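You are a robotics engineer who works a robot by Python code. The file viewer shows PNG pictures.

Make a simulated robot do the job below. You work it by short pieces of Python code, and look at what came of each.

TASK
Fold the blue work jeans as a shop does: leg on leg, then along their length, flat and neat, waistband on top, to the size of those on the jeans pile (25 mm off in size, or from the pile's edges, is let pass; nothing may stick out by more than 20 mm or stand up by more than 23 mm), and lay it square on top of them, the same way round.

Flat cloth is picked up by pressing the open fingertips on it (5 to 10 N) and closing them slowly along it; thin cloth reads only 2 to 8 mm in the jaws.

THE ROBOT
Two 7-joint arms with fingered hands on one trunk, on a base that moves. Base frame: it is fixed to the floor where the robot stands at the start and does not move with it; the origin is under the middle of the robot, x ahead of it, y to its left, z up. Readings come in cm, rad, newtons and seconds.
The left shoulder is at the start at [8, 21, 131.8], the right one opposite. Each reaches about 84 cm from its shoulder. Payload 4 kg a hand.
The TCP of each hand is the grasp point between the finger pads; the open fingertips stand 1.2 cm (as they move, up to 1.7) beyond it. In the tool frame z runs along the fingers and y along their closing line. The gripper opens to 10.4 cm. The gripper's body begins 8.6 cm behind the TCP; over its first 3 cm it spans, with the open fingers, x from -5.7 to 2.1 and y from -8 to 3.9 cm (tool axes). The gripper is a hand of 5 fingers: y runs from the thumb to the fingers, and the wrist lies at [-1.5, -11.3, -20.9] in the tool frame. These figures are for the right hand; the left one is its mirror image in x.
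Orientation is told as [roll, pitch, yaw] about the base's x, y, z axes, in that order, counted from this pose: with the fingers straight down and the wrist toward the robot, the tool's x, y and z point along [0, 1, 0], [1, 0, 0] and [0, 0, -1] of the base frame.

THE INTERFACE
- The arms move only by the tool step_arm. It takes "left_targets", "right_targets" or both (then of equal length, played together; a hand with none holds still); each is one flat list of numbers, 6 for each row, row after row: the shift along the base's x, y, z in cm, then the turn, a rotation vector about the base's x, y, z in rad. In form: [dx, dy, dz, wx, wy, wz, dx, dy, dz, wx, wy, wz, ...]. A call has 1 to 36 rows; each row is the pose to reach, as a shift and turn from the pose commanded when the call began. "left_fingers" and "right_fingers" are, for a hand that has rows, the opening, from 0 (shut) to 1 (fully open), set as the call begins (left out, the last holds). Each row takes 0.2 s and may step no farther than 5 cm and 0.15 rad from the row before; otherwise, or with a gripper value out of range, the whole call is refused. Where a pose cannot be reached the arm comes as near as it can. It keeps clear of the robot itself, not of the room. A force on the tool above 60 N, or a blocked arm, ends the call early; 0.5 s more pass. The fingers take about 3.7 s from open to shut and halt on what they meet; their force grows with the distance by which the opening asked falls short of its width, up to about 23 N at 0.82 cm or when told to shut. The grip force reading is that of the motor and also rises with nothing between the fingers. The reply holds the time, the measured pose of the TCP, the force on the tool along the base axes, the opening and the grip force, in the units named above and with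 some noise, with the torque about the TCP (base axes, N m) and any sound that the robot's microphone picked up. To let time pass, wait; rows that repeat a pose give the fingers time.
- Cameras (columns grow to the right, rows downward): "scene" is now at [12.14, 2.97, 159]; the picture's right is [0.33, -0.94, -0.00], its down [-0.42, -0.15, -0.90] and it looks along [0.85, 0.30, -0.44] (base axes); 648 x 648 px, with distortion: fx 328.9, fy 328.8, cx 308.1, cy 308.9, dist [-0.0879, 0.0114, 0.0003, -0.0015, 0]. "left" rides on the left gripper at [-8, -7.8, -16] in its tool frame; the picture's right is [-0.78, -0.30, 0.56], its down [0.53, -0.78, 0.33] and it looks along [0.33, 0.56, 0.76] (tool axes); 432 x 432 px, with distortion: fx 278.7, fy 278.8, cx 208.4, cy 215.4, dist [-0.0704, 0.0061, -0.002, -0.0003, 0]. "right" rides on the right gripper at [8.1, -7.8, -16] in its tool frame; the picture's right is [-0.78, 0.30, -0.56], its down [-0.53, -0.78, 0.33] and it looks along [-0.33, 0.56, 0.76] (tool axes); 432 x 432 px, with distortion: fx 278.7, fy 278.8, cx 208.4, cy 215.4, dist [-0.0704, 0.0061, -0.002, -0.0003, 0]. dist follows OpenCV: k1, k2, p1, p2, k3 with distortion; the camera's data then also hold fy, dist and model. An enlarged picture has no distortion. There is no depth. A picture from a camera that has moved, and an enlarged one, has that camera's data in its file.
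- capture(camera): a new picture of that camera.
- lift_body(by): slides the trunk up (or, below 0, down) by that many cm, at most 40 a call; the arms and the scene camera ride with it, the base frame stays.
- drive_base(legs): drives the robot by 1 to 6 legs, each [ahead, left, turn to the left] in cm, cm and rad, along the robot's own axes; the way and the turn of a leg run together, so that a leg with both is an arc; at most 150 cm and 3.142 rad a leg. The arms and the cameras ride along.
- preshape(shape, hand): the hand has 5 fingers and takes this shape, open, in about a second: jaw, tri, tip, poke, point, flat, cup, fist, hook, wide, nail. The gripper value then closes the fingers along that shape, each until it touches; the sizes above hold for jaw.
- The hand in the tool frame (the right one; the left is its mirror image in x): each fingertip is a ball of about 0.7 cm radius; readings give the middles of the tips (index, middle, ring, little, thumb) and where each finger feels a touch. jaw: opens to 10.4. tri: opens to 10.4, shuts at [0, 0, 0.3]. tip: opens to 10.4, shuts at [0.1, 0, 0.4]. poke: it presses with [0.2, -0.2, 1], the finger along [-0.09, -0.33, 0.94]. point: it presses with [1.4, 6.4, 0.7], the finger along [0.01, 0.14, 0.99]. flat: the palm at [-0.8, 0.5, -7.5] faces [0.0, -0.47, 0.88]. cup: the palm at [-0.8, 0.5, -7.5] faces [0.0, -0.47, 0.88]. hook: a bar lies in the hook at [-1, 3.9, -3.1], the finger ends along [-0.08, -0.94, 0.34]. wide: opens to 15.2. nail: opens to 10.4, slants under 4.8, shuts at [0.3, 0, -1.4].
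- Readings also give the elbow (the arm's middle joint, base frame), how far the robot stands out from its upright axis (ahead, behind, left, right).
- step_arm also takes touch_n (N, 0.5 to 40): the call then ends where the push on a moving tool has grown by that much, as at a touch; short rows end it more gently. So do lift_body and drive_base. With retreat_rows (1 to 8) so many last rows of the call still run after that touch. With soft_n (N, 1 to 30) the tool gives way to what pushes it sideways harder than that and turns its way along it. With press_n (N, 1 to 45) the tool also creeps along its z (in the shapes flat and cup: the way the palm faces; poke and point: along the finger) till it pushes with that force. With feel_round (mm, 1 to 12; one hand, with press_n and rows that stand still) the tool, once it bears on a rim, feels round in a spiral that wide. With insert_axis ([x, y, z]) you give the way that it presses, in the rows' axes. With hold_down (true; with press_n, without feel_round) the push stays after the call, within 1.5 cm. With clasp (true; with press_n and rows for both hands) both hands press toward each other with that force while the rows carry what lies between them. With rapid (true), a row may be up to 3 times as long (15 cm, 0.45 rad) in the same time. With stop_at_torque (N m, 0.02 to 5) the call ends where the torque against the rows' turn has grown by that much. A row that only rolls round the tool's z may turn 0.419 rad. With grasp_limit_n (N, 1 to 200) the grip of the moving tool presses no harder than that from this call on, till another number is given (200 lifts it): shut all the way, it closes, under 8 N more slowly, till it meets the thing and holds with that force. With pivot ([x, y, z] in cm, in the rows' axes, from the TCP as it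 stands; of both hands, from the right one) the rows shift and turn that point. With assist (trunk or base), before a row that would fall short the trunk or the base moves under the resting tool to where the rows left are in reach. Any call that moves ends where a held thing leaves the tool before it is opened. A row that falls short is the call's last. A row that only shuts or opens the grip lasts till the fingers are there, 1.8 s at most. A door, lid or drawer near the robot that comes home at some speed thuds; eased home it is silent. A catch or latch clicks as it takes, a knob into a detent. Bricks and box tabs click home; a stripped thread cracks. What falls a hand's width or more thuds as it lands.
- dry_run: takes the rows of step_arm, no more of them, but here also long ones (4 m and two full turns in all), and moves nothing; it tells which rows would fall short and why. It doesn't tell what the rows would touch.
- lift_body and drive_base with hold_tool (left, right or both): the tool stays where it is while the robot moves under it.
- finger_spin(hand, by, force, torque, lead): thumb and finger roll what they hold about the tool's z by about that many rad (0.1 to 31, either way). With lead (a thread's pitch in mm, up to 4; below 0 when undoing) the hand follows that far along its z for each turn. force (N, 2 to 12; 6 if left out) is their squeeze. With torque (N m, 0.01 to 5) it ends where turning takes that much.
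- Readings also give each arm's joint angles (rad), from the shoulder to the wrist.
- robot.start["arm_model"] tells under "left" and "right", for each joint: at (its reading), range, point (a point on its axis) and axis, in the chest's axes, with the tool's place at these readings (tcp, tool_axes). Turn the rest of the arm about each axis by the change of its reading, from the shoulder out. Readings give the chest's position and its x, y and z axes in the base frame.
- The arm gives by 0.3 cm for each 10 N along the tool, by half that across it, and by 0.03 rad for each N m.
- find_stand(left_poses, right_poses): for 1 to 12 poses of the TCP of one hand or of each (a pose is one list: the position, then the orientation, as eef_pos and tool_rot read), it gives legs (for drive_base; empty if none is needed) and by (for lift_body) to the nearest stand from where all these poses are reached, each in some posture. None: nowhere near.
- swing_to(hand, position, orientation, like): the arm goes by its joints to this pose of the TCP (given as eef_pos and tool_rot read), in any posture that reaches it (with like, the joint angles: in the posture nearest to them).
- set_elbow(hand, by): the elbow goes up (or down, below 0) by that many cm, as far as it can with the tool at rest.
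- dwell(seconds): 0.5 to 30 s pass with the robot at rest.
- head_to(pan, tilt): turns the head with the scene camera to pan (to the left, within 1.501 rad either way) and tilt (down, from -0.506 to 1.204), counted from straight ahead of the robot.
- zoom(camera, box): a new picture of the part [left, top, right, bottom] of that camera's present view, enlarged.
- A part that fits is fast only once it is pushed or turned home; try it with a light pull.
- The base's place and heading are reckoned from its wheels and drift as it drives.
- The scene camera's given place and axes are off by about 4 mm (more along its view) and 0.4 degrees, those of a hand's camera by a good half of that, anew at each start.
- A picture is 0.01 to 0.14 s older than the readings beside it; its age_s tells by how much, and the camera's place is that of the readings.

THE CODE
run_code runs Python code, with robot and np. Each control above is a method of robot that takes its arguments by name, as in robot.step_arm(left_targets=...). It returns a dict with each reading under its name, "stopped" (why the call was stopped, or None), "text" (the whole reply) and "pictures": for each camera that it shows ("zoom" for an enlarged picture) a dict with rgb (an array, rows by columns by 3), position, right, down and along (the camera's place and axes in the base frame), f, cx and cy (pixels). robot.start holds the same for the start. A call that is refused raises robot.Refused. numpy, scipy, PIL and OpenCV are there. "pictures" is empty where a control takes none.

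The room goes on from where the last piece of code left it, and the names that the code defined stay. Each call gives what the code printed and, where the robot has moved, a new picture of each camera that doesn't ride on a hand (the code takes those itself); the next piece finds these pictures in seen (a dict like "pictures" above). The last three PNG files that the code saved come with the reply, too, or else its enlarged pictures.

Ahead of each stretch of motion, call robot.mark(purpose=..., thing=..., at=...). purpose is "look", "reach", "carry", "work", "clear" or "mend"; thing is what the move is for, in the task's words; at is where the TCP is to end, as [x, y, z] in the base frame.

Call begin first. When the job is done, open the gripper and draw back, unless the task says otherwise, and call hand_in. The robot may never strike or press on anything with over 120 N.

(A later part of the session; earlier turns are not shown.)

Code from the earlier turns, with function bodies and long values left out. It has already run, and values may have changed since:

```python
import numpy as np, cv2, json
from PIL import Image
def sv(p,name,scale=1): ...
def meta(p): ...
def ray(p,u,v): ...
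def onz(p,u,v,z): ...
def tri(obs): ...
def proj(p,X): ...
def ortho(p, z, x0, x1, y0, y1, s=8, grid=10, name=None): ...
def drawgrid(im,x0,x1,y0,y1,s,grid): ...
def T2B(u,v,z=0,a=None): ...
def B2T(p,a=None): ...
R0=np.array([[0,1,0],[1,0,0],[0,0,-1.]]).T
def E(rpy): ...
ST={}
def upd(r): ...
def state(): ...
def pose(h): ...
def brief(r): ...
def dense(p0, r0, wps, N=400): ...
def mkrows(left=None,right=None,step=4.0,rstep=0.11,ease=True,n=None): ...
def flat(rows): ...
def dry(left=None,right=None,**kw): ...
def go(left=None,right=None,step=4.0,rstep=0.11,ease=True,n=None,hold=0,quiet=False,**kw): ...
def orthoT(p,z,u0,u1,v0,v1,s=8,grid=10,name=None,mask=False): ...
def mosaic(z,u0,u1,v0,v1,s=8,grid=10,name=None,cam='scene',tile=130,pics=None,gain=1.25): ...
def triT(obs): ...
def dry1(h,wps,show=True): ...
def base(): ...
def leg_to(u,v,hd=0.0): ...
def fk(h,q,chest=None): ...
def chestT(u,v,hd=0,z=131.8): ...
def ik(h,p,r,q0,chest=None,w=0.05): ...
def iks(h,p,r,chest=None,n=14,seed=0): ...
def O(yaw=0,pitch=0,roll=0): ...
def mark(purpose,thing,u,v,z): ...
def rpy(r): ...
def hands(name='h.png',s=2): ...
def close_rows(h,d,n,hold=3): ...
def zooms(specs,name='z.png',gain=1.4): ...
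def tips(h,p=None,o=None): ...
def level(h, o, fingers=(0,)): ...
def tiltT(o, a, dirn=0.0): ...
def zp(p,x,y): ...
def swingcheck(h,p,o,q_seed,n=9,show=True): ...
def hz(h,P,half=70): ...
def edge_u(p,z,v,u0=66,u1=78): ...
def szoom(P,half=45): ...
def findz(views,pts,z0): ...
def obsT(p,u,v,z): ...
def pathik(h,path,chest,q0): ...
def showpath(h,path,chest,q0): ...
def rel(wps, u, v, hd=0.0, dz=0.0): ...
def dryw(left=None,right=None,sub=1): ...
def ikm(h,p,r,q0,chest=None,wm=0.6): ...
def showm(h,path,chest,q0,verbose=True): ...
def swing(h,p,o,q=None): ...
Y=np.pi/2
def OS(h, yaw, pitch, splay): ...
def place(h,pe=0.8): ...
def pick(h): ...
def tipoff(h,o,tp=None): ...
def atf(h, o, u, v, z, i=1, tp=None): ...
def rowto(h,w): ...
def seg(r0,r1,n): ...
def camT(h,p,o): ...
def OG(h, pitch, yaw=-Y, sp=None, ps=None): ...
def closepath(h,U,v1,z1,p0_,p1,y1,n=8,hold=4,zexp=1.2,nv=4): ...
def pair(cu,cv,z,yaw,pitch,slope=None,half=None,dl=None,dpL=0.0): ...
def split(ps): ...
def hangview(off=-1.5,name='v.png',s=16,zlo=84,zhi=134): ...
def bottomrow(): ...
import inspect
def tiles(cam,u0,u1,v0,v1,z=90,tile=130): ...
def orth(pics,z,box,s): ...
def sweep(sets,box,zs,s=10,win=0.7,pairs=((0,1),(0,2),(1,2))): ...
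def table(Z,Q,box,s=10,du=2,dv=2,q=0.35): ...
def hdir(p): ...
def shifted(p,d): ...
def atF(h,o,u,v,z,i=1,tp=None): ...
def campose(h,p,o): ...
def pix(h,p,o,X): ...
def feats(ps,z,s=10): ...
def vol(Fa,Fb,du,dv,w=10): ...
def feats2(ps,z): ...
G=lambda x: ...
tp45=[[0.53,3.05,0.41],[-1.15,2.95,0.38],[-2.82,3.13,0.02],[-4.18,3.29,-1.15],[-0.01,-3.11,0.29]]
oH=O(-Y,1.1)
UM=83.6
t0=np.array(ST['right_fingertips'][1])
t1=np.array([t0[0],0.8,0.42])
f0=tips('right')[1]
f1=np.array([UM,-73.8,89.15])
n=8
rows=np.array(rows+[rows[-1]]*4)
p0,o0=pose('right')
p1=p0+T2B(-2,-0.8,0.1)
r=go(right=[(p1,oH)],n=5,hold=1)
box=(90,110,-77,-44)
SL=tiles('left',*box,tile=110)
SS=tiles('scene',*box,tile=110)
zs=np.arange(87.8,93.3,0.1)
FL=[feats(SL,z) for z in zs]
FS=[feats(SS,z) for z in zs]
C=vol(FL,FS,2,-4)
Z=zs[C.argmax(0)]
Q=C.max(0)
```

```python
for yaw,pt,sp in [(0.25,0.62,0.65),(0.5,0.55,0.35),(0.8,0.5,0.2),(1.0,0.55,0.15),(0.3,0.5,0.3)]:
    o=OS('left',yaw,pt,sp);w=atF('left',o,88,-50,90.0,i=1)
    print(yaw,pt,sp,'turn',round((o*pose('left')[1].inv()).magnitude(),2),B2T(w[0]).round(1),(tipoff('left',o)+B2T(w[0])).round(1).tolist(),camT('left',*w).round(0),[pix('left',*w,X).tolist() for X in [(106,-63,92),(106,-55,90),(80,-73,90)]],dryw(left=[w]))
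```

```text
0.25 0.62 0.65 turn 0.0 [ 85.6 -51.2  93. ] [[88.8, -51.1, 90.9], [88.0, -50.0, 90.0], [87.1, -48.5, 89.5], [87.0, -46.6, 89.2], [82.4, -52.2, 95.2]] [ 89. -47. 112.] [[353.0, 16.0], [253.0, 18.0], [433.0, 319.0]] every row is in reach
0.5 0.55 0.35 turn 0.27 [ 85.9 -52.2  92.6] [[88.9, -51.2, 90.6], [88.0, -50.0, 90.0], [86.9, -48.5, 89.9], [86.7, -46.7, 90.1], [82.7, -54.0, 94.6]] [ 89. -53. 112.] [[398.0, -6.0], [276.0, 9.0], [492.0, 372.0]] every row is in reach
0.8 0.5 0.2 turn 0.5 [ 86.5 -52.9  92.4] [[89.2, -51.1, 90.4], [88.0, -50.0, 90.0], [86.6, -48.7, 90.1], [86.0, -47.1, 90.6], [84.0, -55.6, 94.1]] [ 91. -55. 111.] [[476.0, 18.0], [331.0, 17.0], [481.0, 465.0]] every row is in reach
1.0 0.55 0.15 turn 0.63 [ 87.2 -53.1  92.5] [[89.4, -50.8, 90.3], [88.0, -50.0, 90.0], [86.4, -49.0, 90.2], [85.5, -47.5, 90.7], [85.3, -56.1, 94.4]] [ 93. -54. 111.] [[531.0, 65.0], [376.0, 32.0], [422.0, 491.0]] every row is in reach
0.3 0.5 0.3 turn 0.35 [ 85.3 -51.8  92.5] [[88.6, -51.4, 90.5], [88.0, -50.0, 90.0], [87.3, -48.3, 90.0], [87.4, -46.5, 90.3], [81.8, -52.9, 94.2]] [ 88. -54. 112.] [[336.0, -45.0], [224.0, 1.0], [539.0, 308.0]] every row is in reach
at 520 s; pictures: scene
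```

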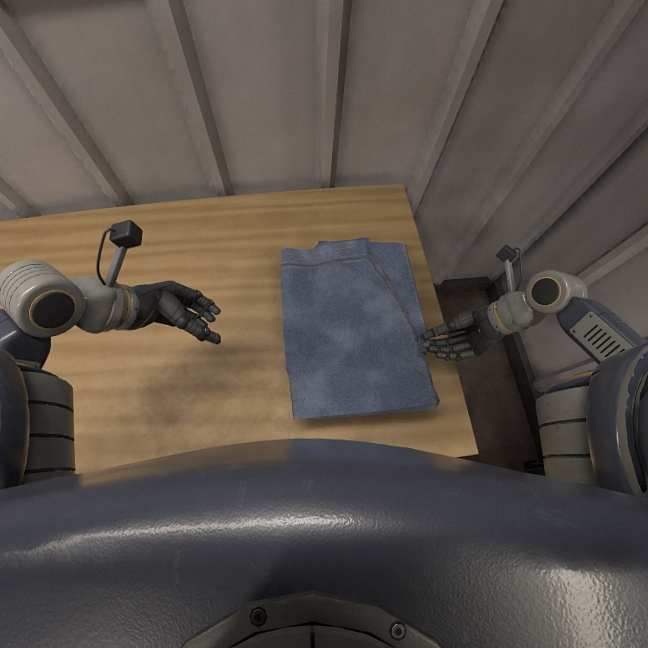

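```python
oL=OS('left',0.5,0.55,0.36)
W=[atF('left',OS('left',0.42,0.58,0.45),92.5,-46,95),atF('left',oL,94,-51,91.3)];dn=atF('left',oL,94,-51,88.0)
print(dryw(left=W+[dn]))
mark('reach','blue work jeans (top layer)',*B2T(dn[0]))
r=go(left=W,step=3.0,rstep=0.1)
r=go(left=[dn],n=9,ease=False,touch_n=5)
print(tips('left').round(2))
p0,o0=pose('right');p1=p0+T2B(-2.2,0.6,0.0)
mark('work','blue work jeans (hems)',76.8,-74,90.1)
r=go(right=[(p1,oH)],n=5,hold=1)
pq=zooms([('right',[90,140,270,320]),('scene',[400,325,460,385])],'za.png',gain=2.4)
pics=mosaic(89,60,120,-85,-35,s=16,grid=5,name='m.png')
L,R=hands()
```

```text
every row is in reach
t 522.7 stopped: None
  left T [ 91.91 -53.13  93.97] rot [-0.363, 0.548, 0.393] F [1.3, -1.4, 0.2] open 6.24 grip 0.1 elb [ 81. -17. 108.]
  right T [ 82.77 -74.53  90.06] rot [-0.002, 1.103, -1.69] F [0.5, 0.5, 0.2] open 0.0 grip 10.4 elb [ 53. -96. 119.]
  | left joints allow a turn about the tool's z of: [6.283, -1.396]
t 525.0 stopped: stopped in row 9 (left hand): the force on the tool changed by as much as was asked; the commanded pose now lies on the row's line, as far along as the tool got
  left T [ 91.84 -53.07  91.55] rot [-0.36, 0.548, 0.386] F [1.4, -1.0, 1.5] open 6.24 grip 0.1 elb [ 80. -17. 107.]
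  right T [ 82.77 -74.52  90.06] rot [-0.002, 1.103, -1.69] F [0.2, 0.7, -0.1] open 0.0 grip 10.3 elb [ 53. -96. 119.]
  | left joints allow a turn about the tool's z of: [6.283, -1.571]
  | stopped in row 9 (left hand): the force on the tool changed by as much as was asked; the commanded pose now lies on the row's line, as far along as the tool got
[[ 94.94 -52.14  89.5 ]
 [ 93.91 -50.94  88.93]
 [ 93.13 -49.51  88.79]
 [ 92.63 -47.67  89.12]
 [ 88.73 -54.86  93.46]]
t 526.2 stopped: None
  left T [ 91.81 -53.12  91.57] rot [-0.354, 0.548, 0.389] F [1.5, -0.5, 2.4] open 6.24 grip 0.0 elb [ 80. -17. 107.]
  right T [ 80.65 -73.91  90.05] rot [0.003, 1.103, -1.679] F [2.7, -1.1, -1.0] open 0.0 grip 9.7 elb [ 52. -96. 119.]
  | right joints allow a turn about the tool's z of: [2.269, -0.698]
at 527 s; pictures: scene, za.png, m.png, h.png
```

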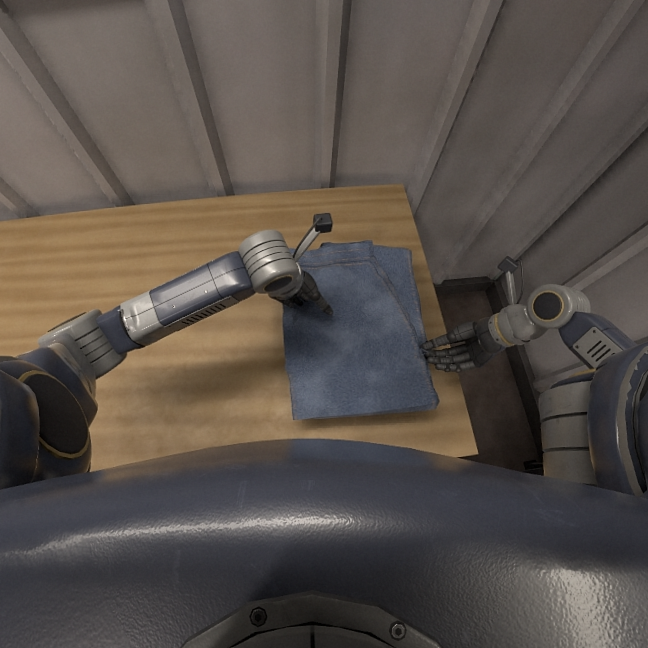

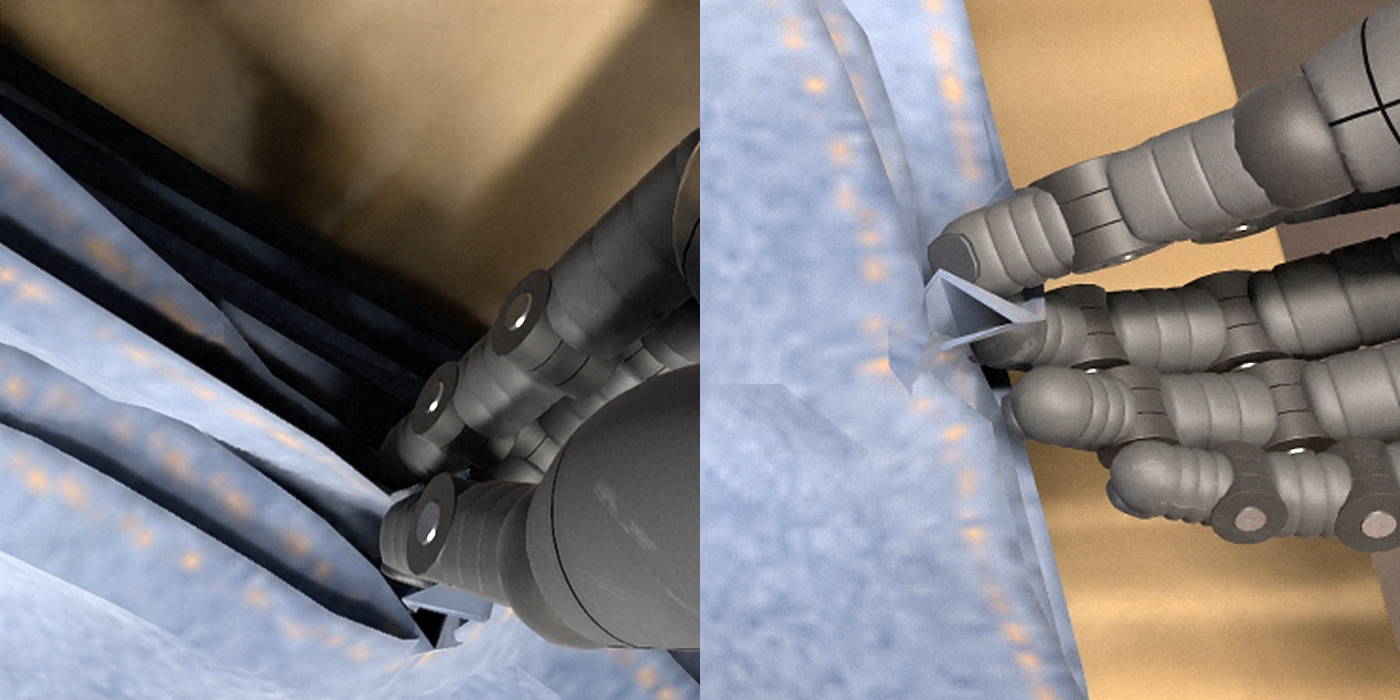

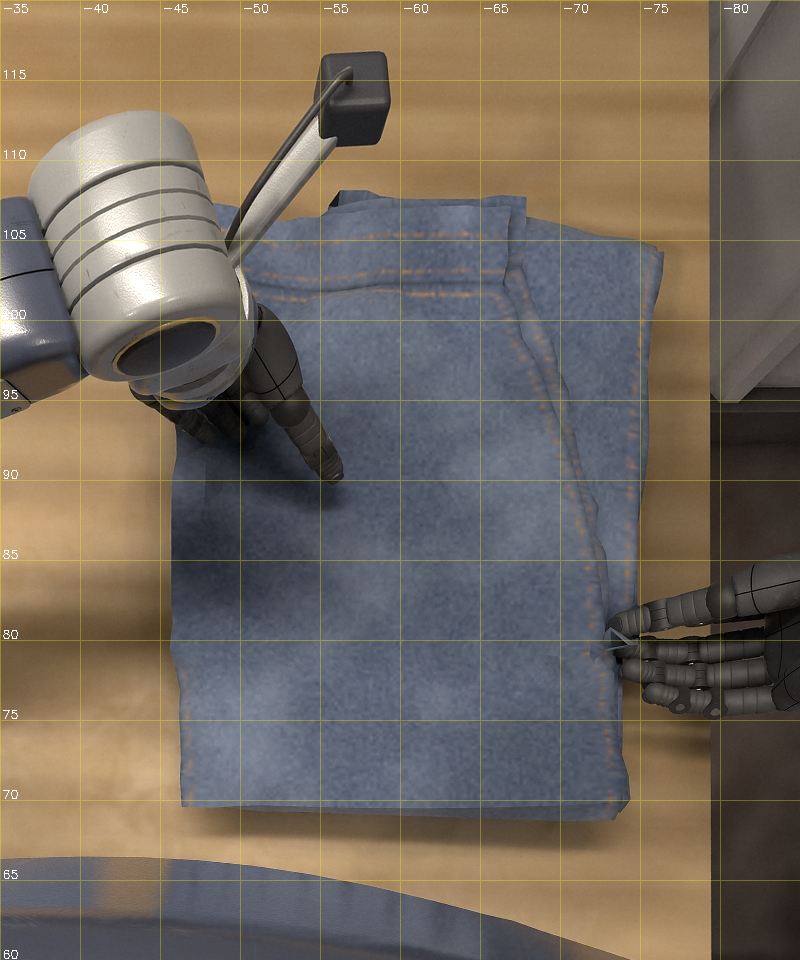

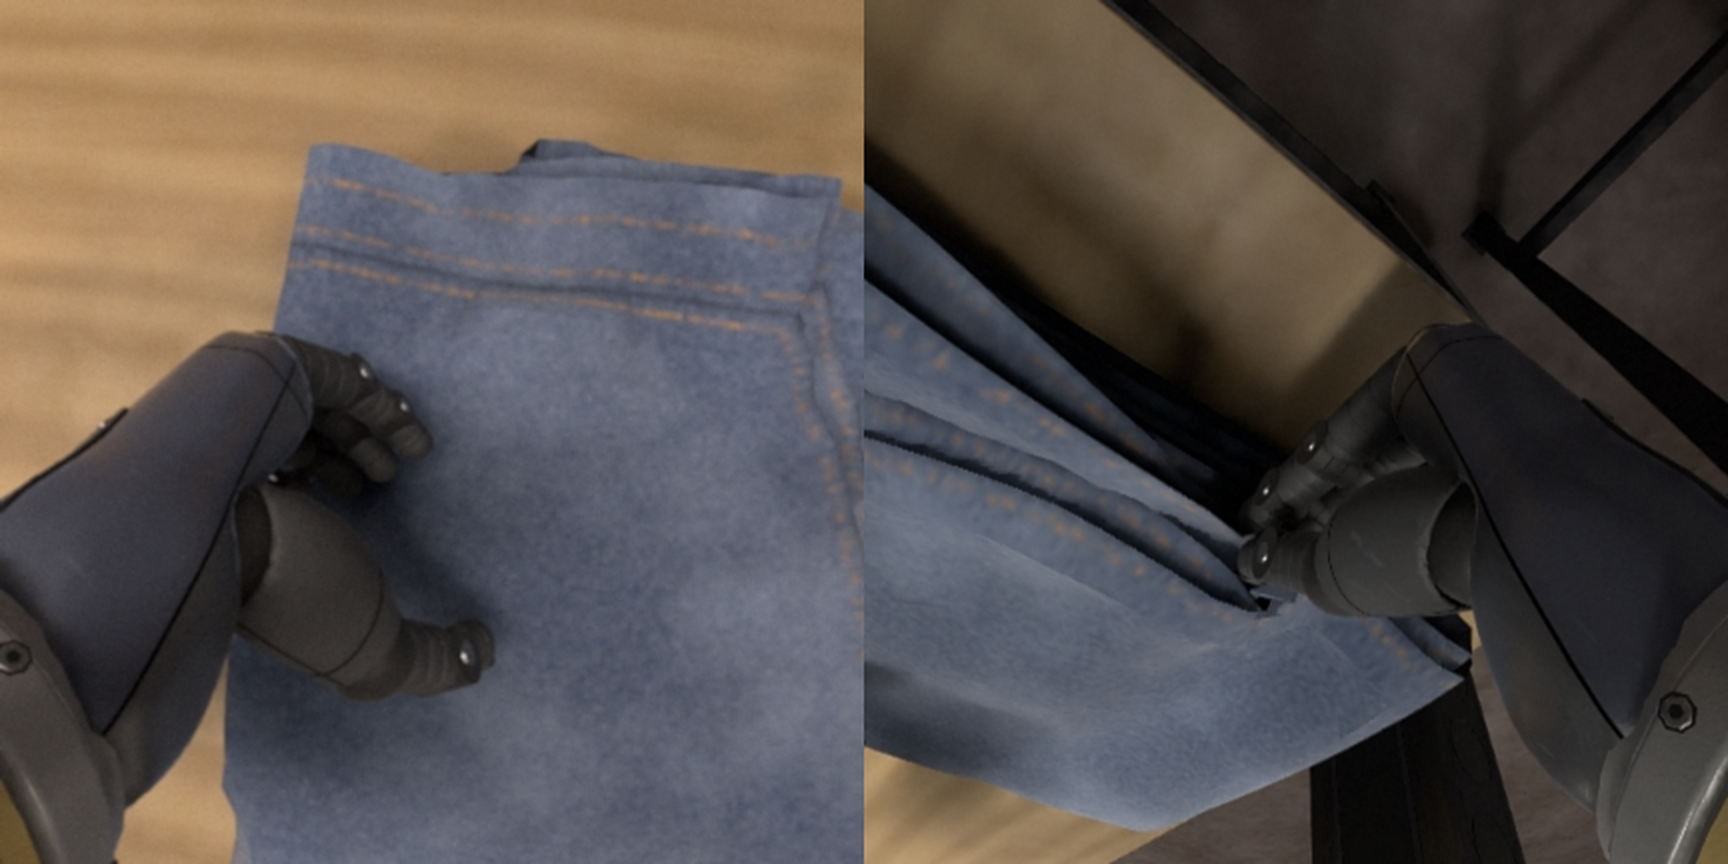

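```python
box=(70,110,-78,-50)
SL=tiles('left',*box,tile=150);SS=tiles('scene',*box,tile=110);SR=tiles('right',*box,tile=150)
zs=np.arange(87.8,94,0.1)
FL=[feats(SL,z) for z in zs];FS=[feats(SS,z) for z in zs];FR=[feats(SR,z) for z in zs]
C=vol(FL,FS,2,-4)+vol(FR,FS,3,-4);Z=zs[C.argmax(0)];Q=C.max(0);table(Z,Q,box,q=0.35,du=2)
pb=zooms([('left',[332,50,432,150]),('scene',[335,215,425,305])],'zb.png',gain=2.0)
pr2=zooms([('right',[0,60,250,310])],'za.png',gain=2.6)
```

```text
u\v   -52   -54   -56   -58   -60   -62   -64   -66   -68   -70   -72   -74   -76
  108     .     .     .     .     .     .     .     .     .     .     .     .     .
  106     .     .  88.0     .     .     .     .     .     .     .     .     .     .
  104  89.9  91.0  92.5  92.7  92.5  92.7  92.1     .     .     .     .     .     .
  102  89.7  89.9  90.6  91.0  91.3  91.5  91.5  91.0  90.7     .     .     .     .
  100  93.0  90.2  90.8  91.0  90.9  90.9  91.2  89.6     .     .     .     .     .
   98  93.7  90.3  90.5  90.8  90.7  90.6  90.6  90.2  89.8     .     .     .     .
   96  94.0  94.0  90.1  90.4  90.6  90.6  90.4  90.5     .     .     .     .     .
   94     .  94.0  90.0  90.2  90.4  90.4  90.3  90.5     .     .     .     .     .
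   92  88.4  94.0     .  90.2  90.3  90.2  90.2  90.4  90.2     .     .  90.3     .
   90  88.8  89.0  89.8  90.2  90.2  90.2  90.2  90.2  90.4  90.2     .  90.4     .
   88  89.1  89.3  89.9  90.2  90.2  90.2  90.2  90.2  90.5  90.3  90.8     .     .
   86  89.2  89.3  89.7  90.2  90.3  90.2  90.2  90.2  90.5  90.6  90.7     .     .
   84  89.2  89.3  89.6  90.3  90.4  90.4  90.4  90.5  90.9  90.9  88.2     .     .
   82  89.2  89.3  89.7  90.1  90.4  90.5  90.5  90.7  90.8  92.6  88.3     .     .
   80  89.3  89.3  89.4  89.9  89.8     .     .     .     .  91.4  88.2     .     .
   78  88.5  89.3  89.3  89.3  89.3  89.3  89.3     .     .     .  90.4     .     .
   76     .     .     .  89.3  89.3  89.3  89.2  89.2  89.2     .  91.3     .     .
   74     .     .     .     .     .     .     .     .  89.3     .     .     .     .
   72  90.4  90.4     .  90.6  90.6     .     .     .     .     .     .     .     .
at 527 s; pictures: zb.png, za.png
```

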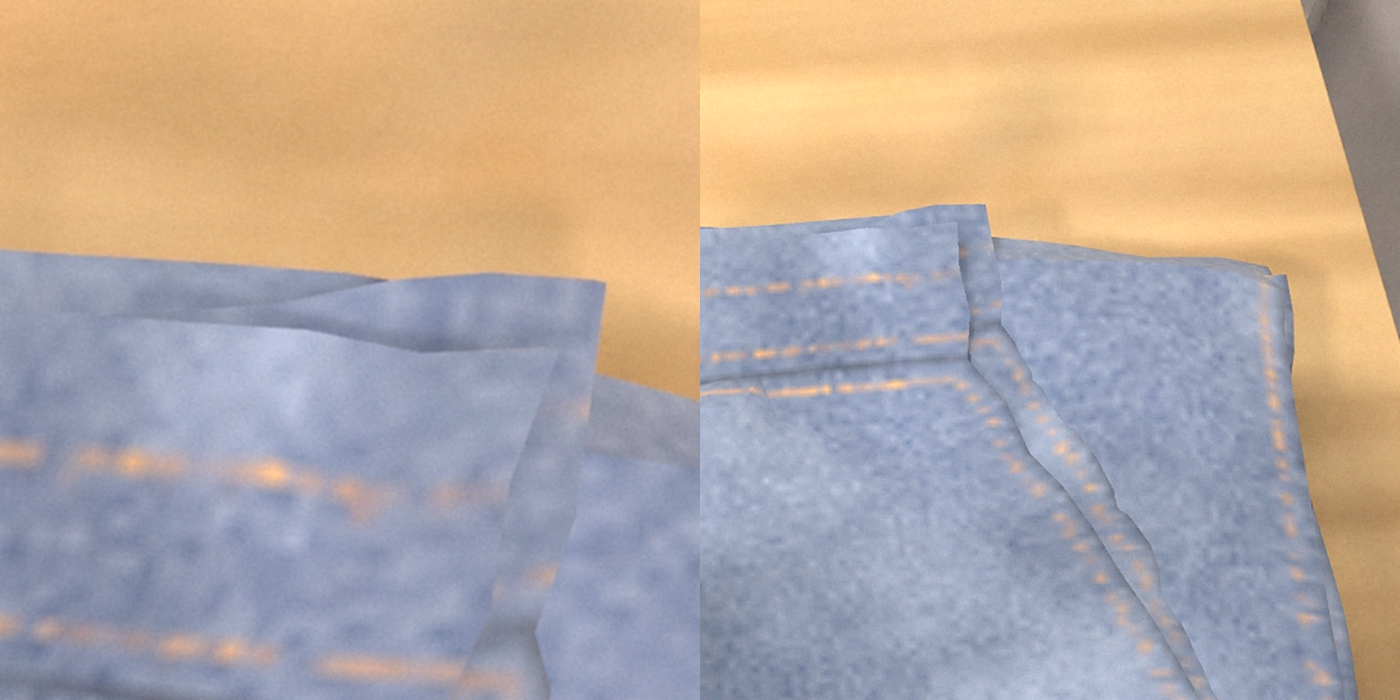

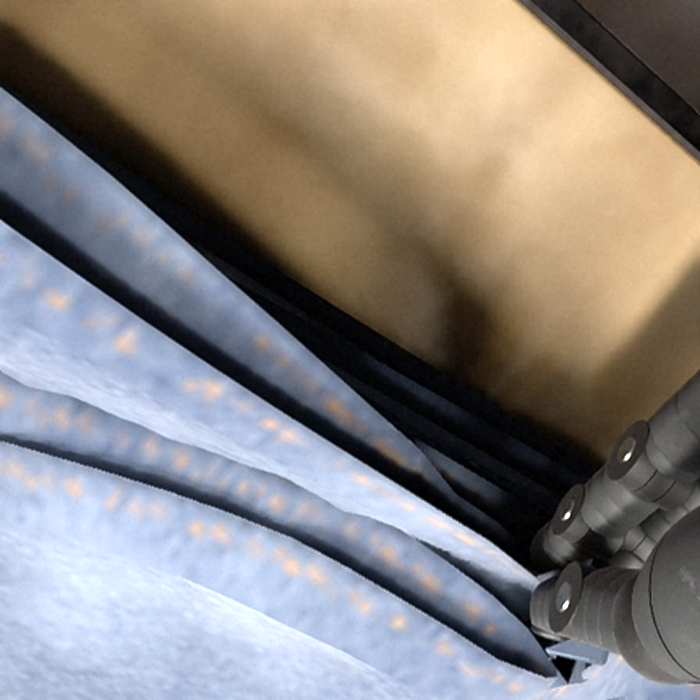

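```python
tl45=[[-a,b,c] for a,b,c in tp45]
oW=OG('left',0.7,0)
W=[(T2B(92,-53.2,96),oL),(T2B(101,-55,99),OS('left',0.25,0.62,0.3)),atF('left',oW,109.5,-57.5,94.5,tp=tl45),atF('left',oW,108.3,-57.5,91.8,tp=tl45),atF('left',oW,103,-57.5,91.5,tp=tl45)]
print(dryw(left=W));print((tipoff('left',oW,tl45)+B2T(W[3][0])).round(1).tolist())
for dz in (0,8,14):
    for end,pe in [((82,-59,118),0.5),((79,-59,121),0.45),((85,-59,116),0.6)]:
        W2=[(T2B(102,-58.5,93),oW),(T2B(98,-58.5,103),OG('left',0.65,0)),(T2B(91,-58.8,112),OG('left',0.58,0)),(T2B(*end),OG('left',pe,0))]
        bu,bv,bh=base();print(dz,end,dryw(left=rel(W2,bu,bv,bh,dz)))
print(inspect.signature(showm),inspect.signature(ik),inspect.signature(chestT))
```

```text
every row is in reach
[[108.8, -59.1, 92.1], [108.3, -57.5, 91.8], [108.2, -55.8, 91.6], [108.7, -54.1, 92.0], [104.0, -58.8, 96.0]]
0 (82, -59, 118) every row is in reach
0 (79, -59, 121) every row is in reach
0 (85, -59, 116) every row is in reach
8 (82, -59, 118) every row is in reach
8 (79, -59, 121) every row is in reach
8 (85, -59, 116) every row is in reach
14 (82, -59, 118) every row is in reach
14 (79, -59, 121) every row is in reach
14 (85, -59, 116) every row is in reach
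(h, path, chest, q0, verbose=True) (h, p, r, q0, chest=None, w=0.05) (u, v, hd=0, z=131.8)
at 527 s; pictures: scene
```

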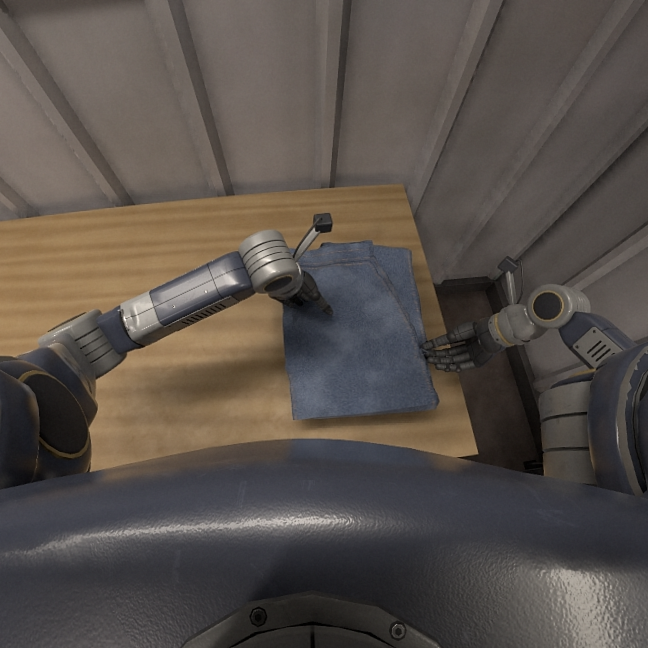

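```python
p0,o0=pose('right');p1=p0+T2B(2.2,-0.9,0.0)
mark('mend','blue work jeans (hems)',*B2T(p1))
r=go(right=[(p1,oH)],n=4)
p2=p1+T2B(0,-0.6,1.6)
r=go(right=[(p2,oH)],n=5,ease=False,hold=2,right_fingers=0.45)
oH=O(-Y,1.0)
Rw=[(p2+T2B(0,-2.5,-0.2),O(-Y,1.07)),atF('right',oH,83,-81,88.5,tp=tp45)];Rw+= [Rw[-1]]*2
Lw=W[:4]
print(dryw(Lw,Rw))
mark('reach','blue work jeans (waistband)',*B2T(Lw[-1][0]))
r=go(left=Lw,right=Rw,step=3.0,rstep=0.1,left_fingers=0.45)
print(tips('left').round(2))
pics=mosaic(89,60,120,-85,-35,s=16,grid=5,name='m.png')
L,R=hands()
```

```text
t 527.8 stopped: None
  left T [ 91.8  -53.13  91.57] rot [-0.354, 0.546, 0.389] F [1.5, -0.4, 2.7] open 6.24 grip 0.1 elb [ 80. -17. 107.]
  right T [ 82.75 -74.8   90.07] rot [-0.009, 1.096, -1.686] F [-4.6, 1.1, -1.0] open 0.0 grip 9.5 elb [ 54. -96. 119.]
  | right joints allow a turn about the tool's z of: [2.269, -0.873]
t 529.3 stopped: None
  left T [ 91.8  -53.13  91.58] rot [-0.354, 0.546, 0.389] F [1.6, -0.3, 2.7] open 6.24 grip 0.0 elb [ 80. -17. 107.]
  right T [ 82.87 -75.48  91.64] rot [0.012, 1.103, -1.669] F [-1.2, -0.1, -0.7] open 4.59 grip 0.0 elb [ 53. -96. 119.]
  | right joints allow a turn about the tool's z of: [2.269, -0.873]
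every row is in reach
t 531.9 stopped: None
  left T [106.59 -58.58  94.16] rot [-0.3, 0.705, -0.049] F [1.8, -1.4, 1.3] open 4.59 grip 0.0 elb [ 91. -27. 116.]
  right T [ 84.15 -79.67  91.22] rot [-0.007, 0.998, -1.688] F [-3.4, 0.2, -0.4] open 4.59 grip 0.1 elb [ 54. -97. 121.]
  | left joints allow a turn about the tool's z of: [1.571, -0.698]
  | right joints allow a turn about the tool's z of: [2.094, -3.142]
[[108.7  -59.18  92.11]
 [108.34 -57.52  91.68]
 [108.29 -55.87  91.47]
 [108.76 -54.11  91.93]
 [104.06 -58.84  95.96]]
at 532 s; pictures: scene, m.png, h.png
```

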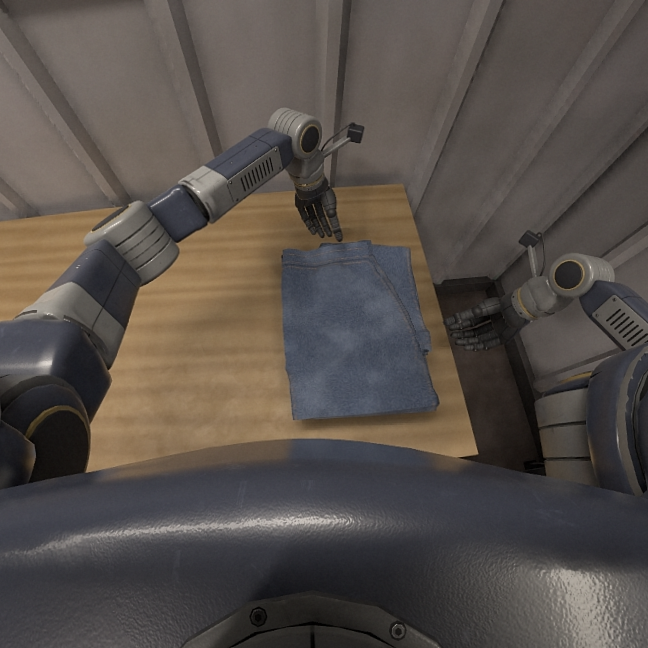

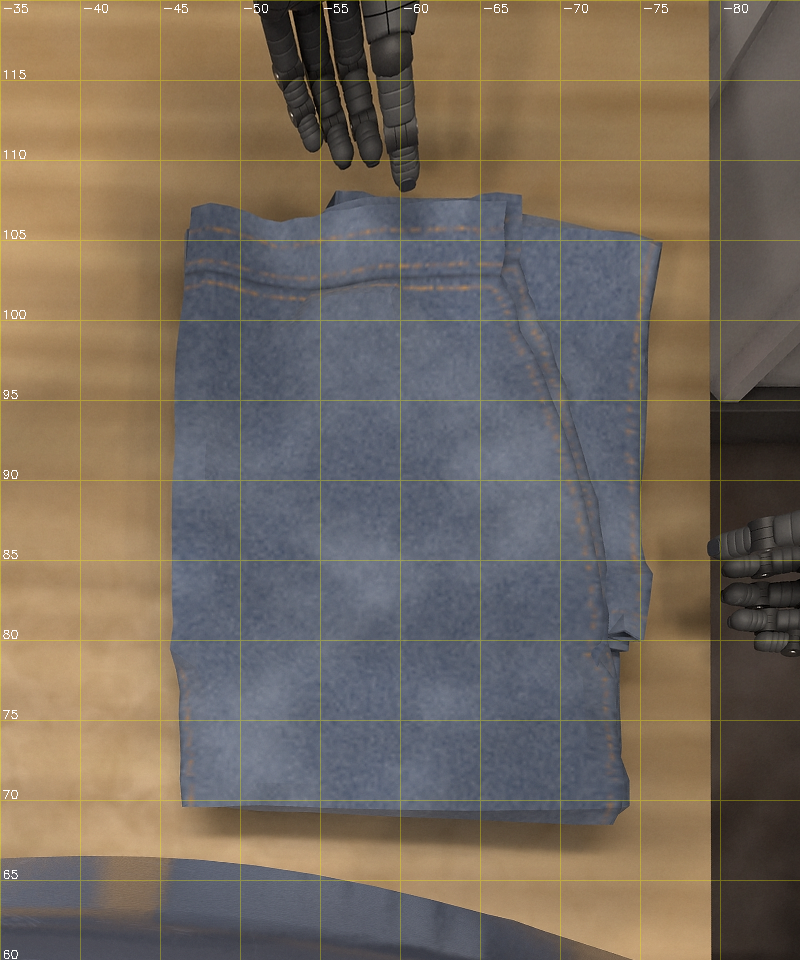

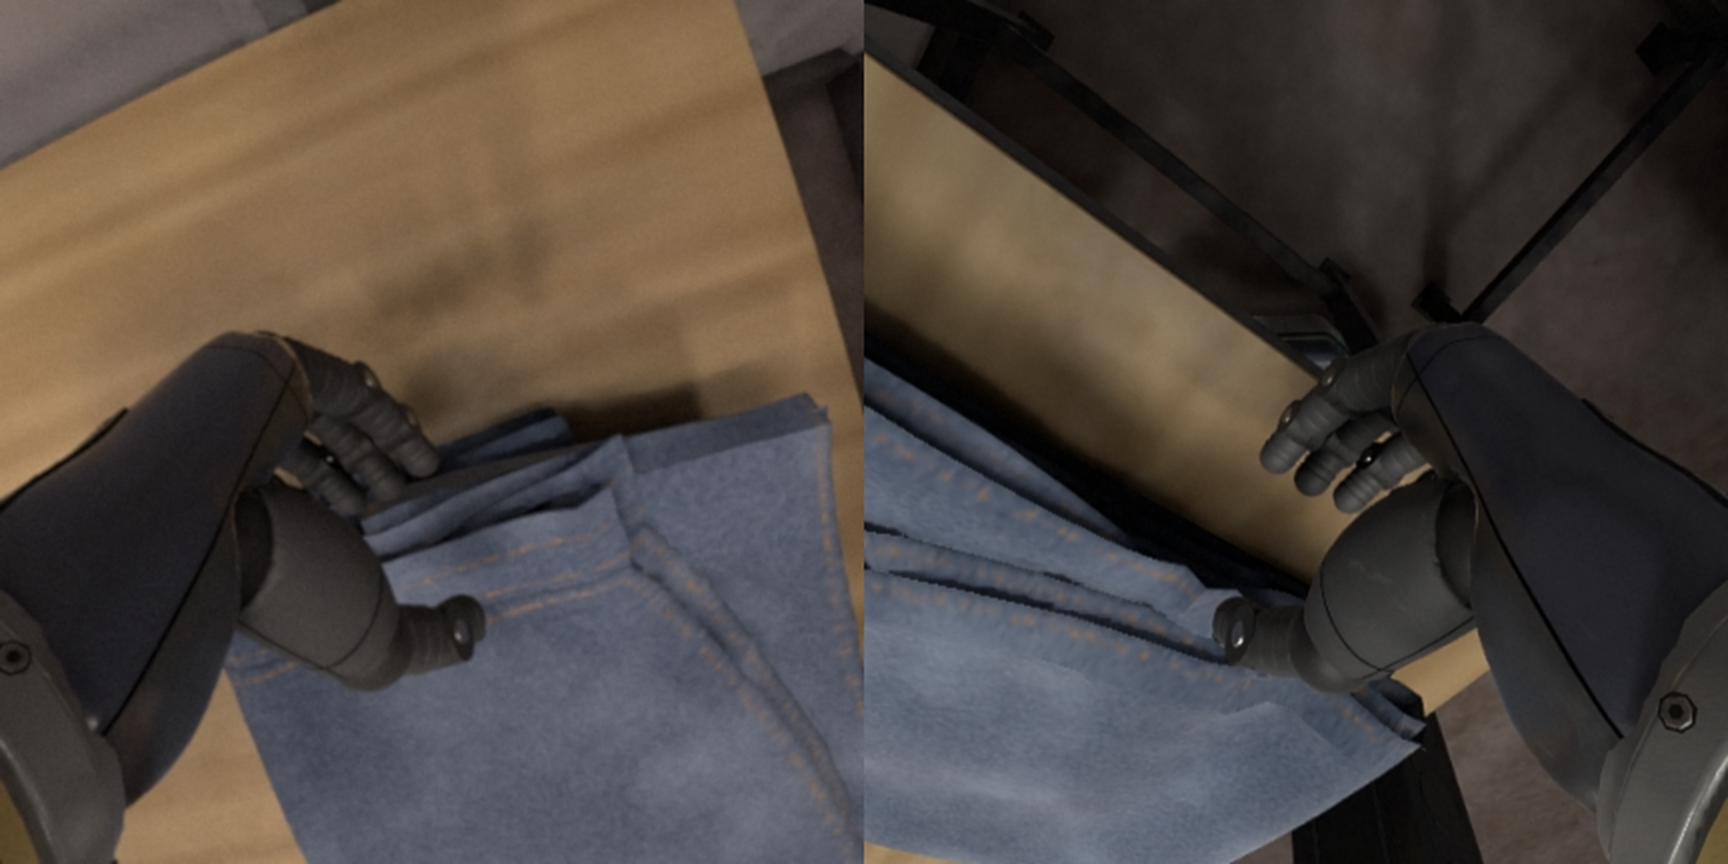

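```python
pa=zooms([('left',[175,180,335,340]),('scene',[312,225,382,295])],'za.png',gain=2.2)
```

```text
at 532 s; pictures: za.png
```

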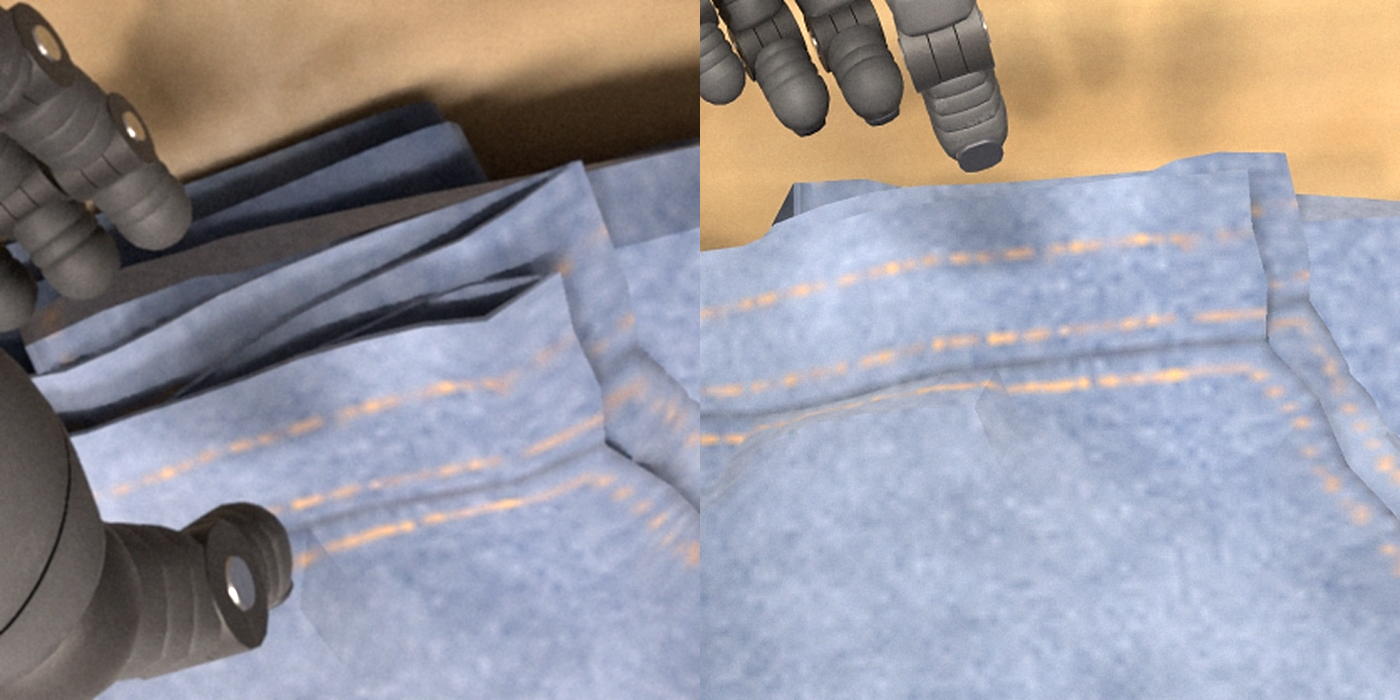

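```python
Lc=pa[0];Sc=shifted(pa[1],T2B(-0.4,0.42,0))
for k,v in {'top corner':[zp(Sc,548,170),zp(Lc,562,273)],'low corner':[zp(Sc,585,153),zp(Lc,582,161)],'seam':[zp(Sc,567,338),zp(Lc,606,441)],'low seam':[zp(Sc,608,300),zp(Lc,636,347)],'knee tip':[zp(Sc,94,183),zp(Lc,27,346)]}.items(): print(k,triT(v))
for nm,(x,y) in {'bottom edge a':(120,360),'bottom edge b':(220,310),'bottom edge c':(330,255),'ridge a':(130,300),'ridge b':(240,270),'top edge':(230,375)}.items(): print(nm,[B2T(onz(*zp(Lc,x,y),z)).round(2).tolist() for z in (90,90.7,92)])
for nm,(x,y) in {'sil a':(200,190),'sil b':(300,180),'sil c':(400,175)}.items(): print(nm,[B2T(onz(*zp(Sc,x,y),z)).round(2).tolist() for z in (90,90.7,92)])
```

```text
top corner (array([105.02, -65.46,  91.87]), [0.02, 0.02])
low corner (array([106.43, -66.8 ,  90.39]), [0.02, 0.02])
seam (array([101.25, -65.4 ,  90.82]), [0.02, 0.02])
low seam (array([102.55, -66.67,  90.2 ]), [0.01, 0.01])
knee tip (array([106.79, -55.52,  90.22]), [0.08, 0.08])
bottom edge a [[105.78, -57.18, 90.0], [105.98, -57.3, 90.7], [106.35, -57.53, 92.0]]
bottom edge b [[106.04, -59.4, 90.0], [106.23, -59.46, 90.7], [106.58, -59.56, 92.0]]
bottom edge c [[106.31, -61.8, 90.0], [106.49, -61.78, 90.7], [106.83, -61.75, 92.0]]
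ridge a [[106.86, -57.82, 90.0], [107.02, -57.92, 90.7], [107.33, -58.11, 92.0]]
ridge b [[106.65, -60.06, 90.0], [106.82, -60.09, 90.7], [107.14, -60.16, 92.0]]
top edge [[104.72, -59.11, 90.0], [104.95, -59.18, 90.7], [105.38, -59.3, 92.0]]
sil a [[106.54, -57.89, 90.0], [106.06, -57.78, 90.7], [105.15, -57.58, 92.0]]
sil b [[106.59, -60.22, 90.0], [106.11, -60.08, 90.7], [105.2, -59.83, 92.0]]
sil c [[106.51, -62.54, 90.0], [106.02, -62.38, 90.7], [105.12, -62.08, 92.0]]
at 532 s; pictures: none, as the robot has not moved
```

```python
oW=OS('left',0.05,0.7,0.17);VL=-58.7
W=[atF('left',oW,107.4,VL,90.9),atF('left',oW,107.0,VL,89.95),atF('left',oW,106.3,VL,89.9),atF('left',oW,105.7,VL,90.1)]
W2=[atF('left',oW,105.1,VL,90.7),atF('left',oW,104.2,VL,91.15),atF('left',oW,103.2,VL,91.25)]
print((tipoff('left',oW)+B2T(W[1][0])).round(1).tolist())
t=dryw(left=W+W2);print(t)
if 'every row' in t:
    mark('reach','blue work jeans (waistband)',*B2T(W2[-1][0]))
    p0,o0=pose('left');rows=np.vstack([mkrows(W[:1],None,1.0,0.06,False,3)['left_targets'],[np.r_[p-p0,(o*o0.inv()).as_rotvec()] for p,o in [W[1]]+W[1:]]])
    r=upd(robot.step_arm(left_targets=rows.round(4).ravel().tolist()));brief(r)
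    print(tips('left').round(2),r.get('left_touch'))
    pa=zooms([('left',[160,170,320,330]),('scene',[305,222,385,302])],'za.png',gain=2.2)
```

```text
[[107.2, -60.4, 90.2], [107.0, -58.7, 90.0], [107.1, -57.0, 89.9], [107.7, -55.4, 90.5], [102.6, -60.0, 94.1]]
every row is in reach
t 533.8 stopped: None
  left T [103.92 -59.83  92.43] rot [-0.168, 0.698, -0.059] F [4.1, -1.2, -0.9] open 4.64 grip 0.1 elb [ 91. -30. 116.]
  right T [ 84.18 -79.73  91.18] rot [-0.007, 0.998, -1.688] F [-3.6, 0.4, -0.8] open 4.59 grip 0.1 elb [ 54. -97. 121.]
  | left joints allow a turn about the tool's z of: [1.571, -0.698]
[[105.98 -60.42  90.32]
 [105.78 -58.7   90.06]
 [105.89 -57.03  90.02]
 [106.52 -55.39  90.65]
 [101.37 -60.03  94.21]] None
at 534 s; pictures: scene, za.png
```

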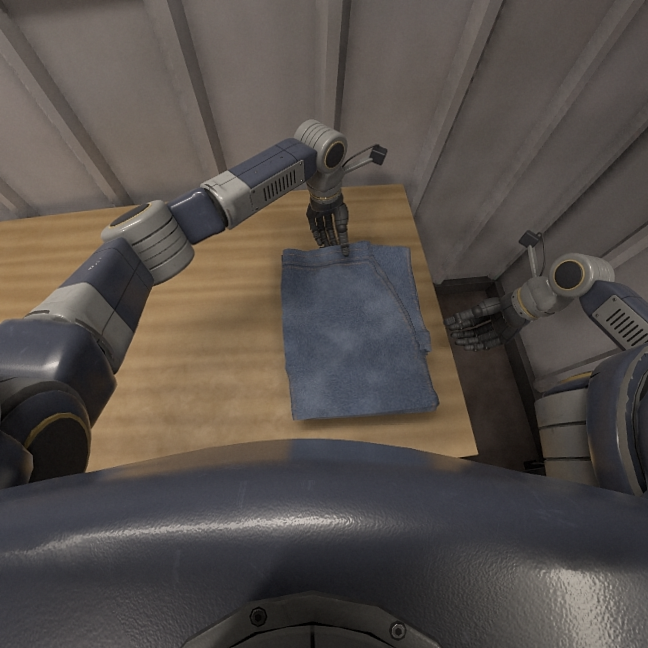

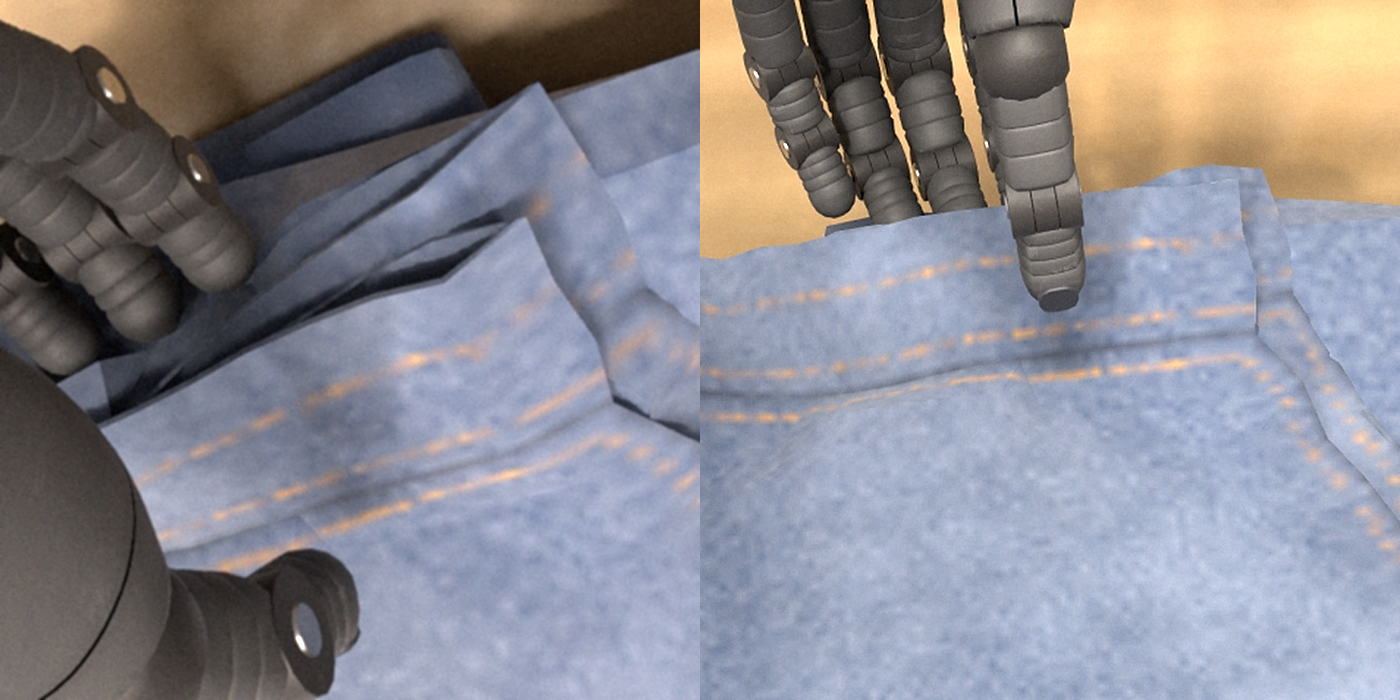

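```python
p=robot.zoom(camera='left',box=[155,195,255,295])['pictures']['zoom']
im=(np.clip(np.asarray(p['rgb'])/255.*2.6,0,1)**0.7*255).astype(np.uint8);k=900/im.shape[0]
im=cv2.resize(im,(900,900),interpolation=cv2.INTER_CUBIC)
for t in tips('left')[:3]:
    a,b=proj(p,T2B(*t)[None]);cv2.circle(im,(int(a[0]*k),int(b[0]*k)),3,(255,0,0),-1)
    for ang,c in [(-30,(0,255,0)),(0,(255,255,0)),(30,(0,255,255)),(60,(255,0,255))]:
        a,b=proj(p,T2B(t[0]-0.8*np.cos(np.radians(ang)),t[1],t[2]+0.8*np.sin(np.radians(ang)))[None]);cv2.circle(im,(int(a[0]*k),int(b[0]*k)),2,c,-1)
Image.fromarray(im).save('za.png');print(B2T(p['position']))
```

```text
[109.14439183 -64.81001953 110.59      ]
at 534 s; pictures: za.png
```

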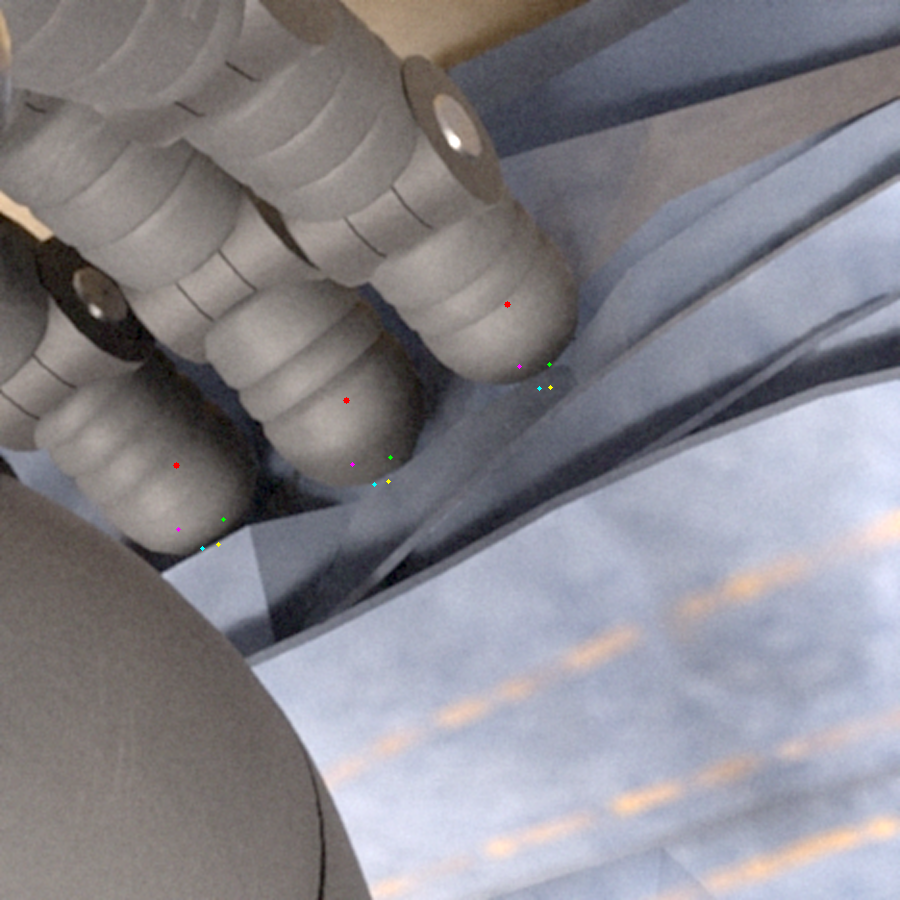

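```python
W=[atF('left',oW,u,VL,z) for u,z in [(106.8,90.1),(107.7,89.9),(107.9,89.35),(107.3,89.25),(106.5,89.25),(105.7,89.3)]]
t=dryw(left=W);print(t)
if 'every row' in t:
    mark('mend','blue work jeans (waistband)',*B2T(W[-1][0]))
    p0,o0=pose('left');rows=np.array([np.r_[p-p0,(o*o0.inv()).as_rotvec()] for p,o in W[:3]+W[2:]])
    r=upd(robot.step_arm(left_targets=rows.round(4).ravel().tolist()));brief(r)
    print(tips('left').round(2),r.get('left_touch'))
    pa=zooms([('left',[160,170,320,330]),('scene',[305,222,385,302])],'za.png',gain=2.2)
```

```text
every row is in reach
t 535.6 stopped: None
  left T [103.88 -59.82  91.68] rot [-0.168, 0.695, -0.059] F [4.5, -2.0, 2.4] open 4.64 grip 0.0 elb [ 91. -30. 116.]
  right T [ 84.18 -79.71  91.19] rot [-0.007, 0.998, -1.688] F [-3.7, 0.5, -0.8] open 4.59 grip 0.1 elb [ 54. -97. 121.]
  | left joints allow a turn about the tool's z of: [1.571, -0.698]
[[105.95 -60.4   89.58]
 [105.75 -58.68  89.32]
 [105.87 -57.02  89.28]
 [106.5  -55.37  89.91]
 [101.33 -60.02  93.45]] None
at 536 s; pictures: scene, za.png
```

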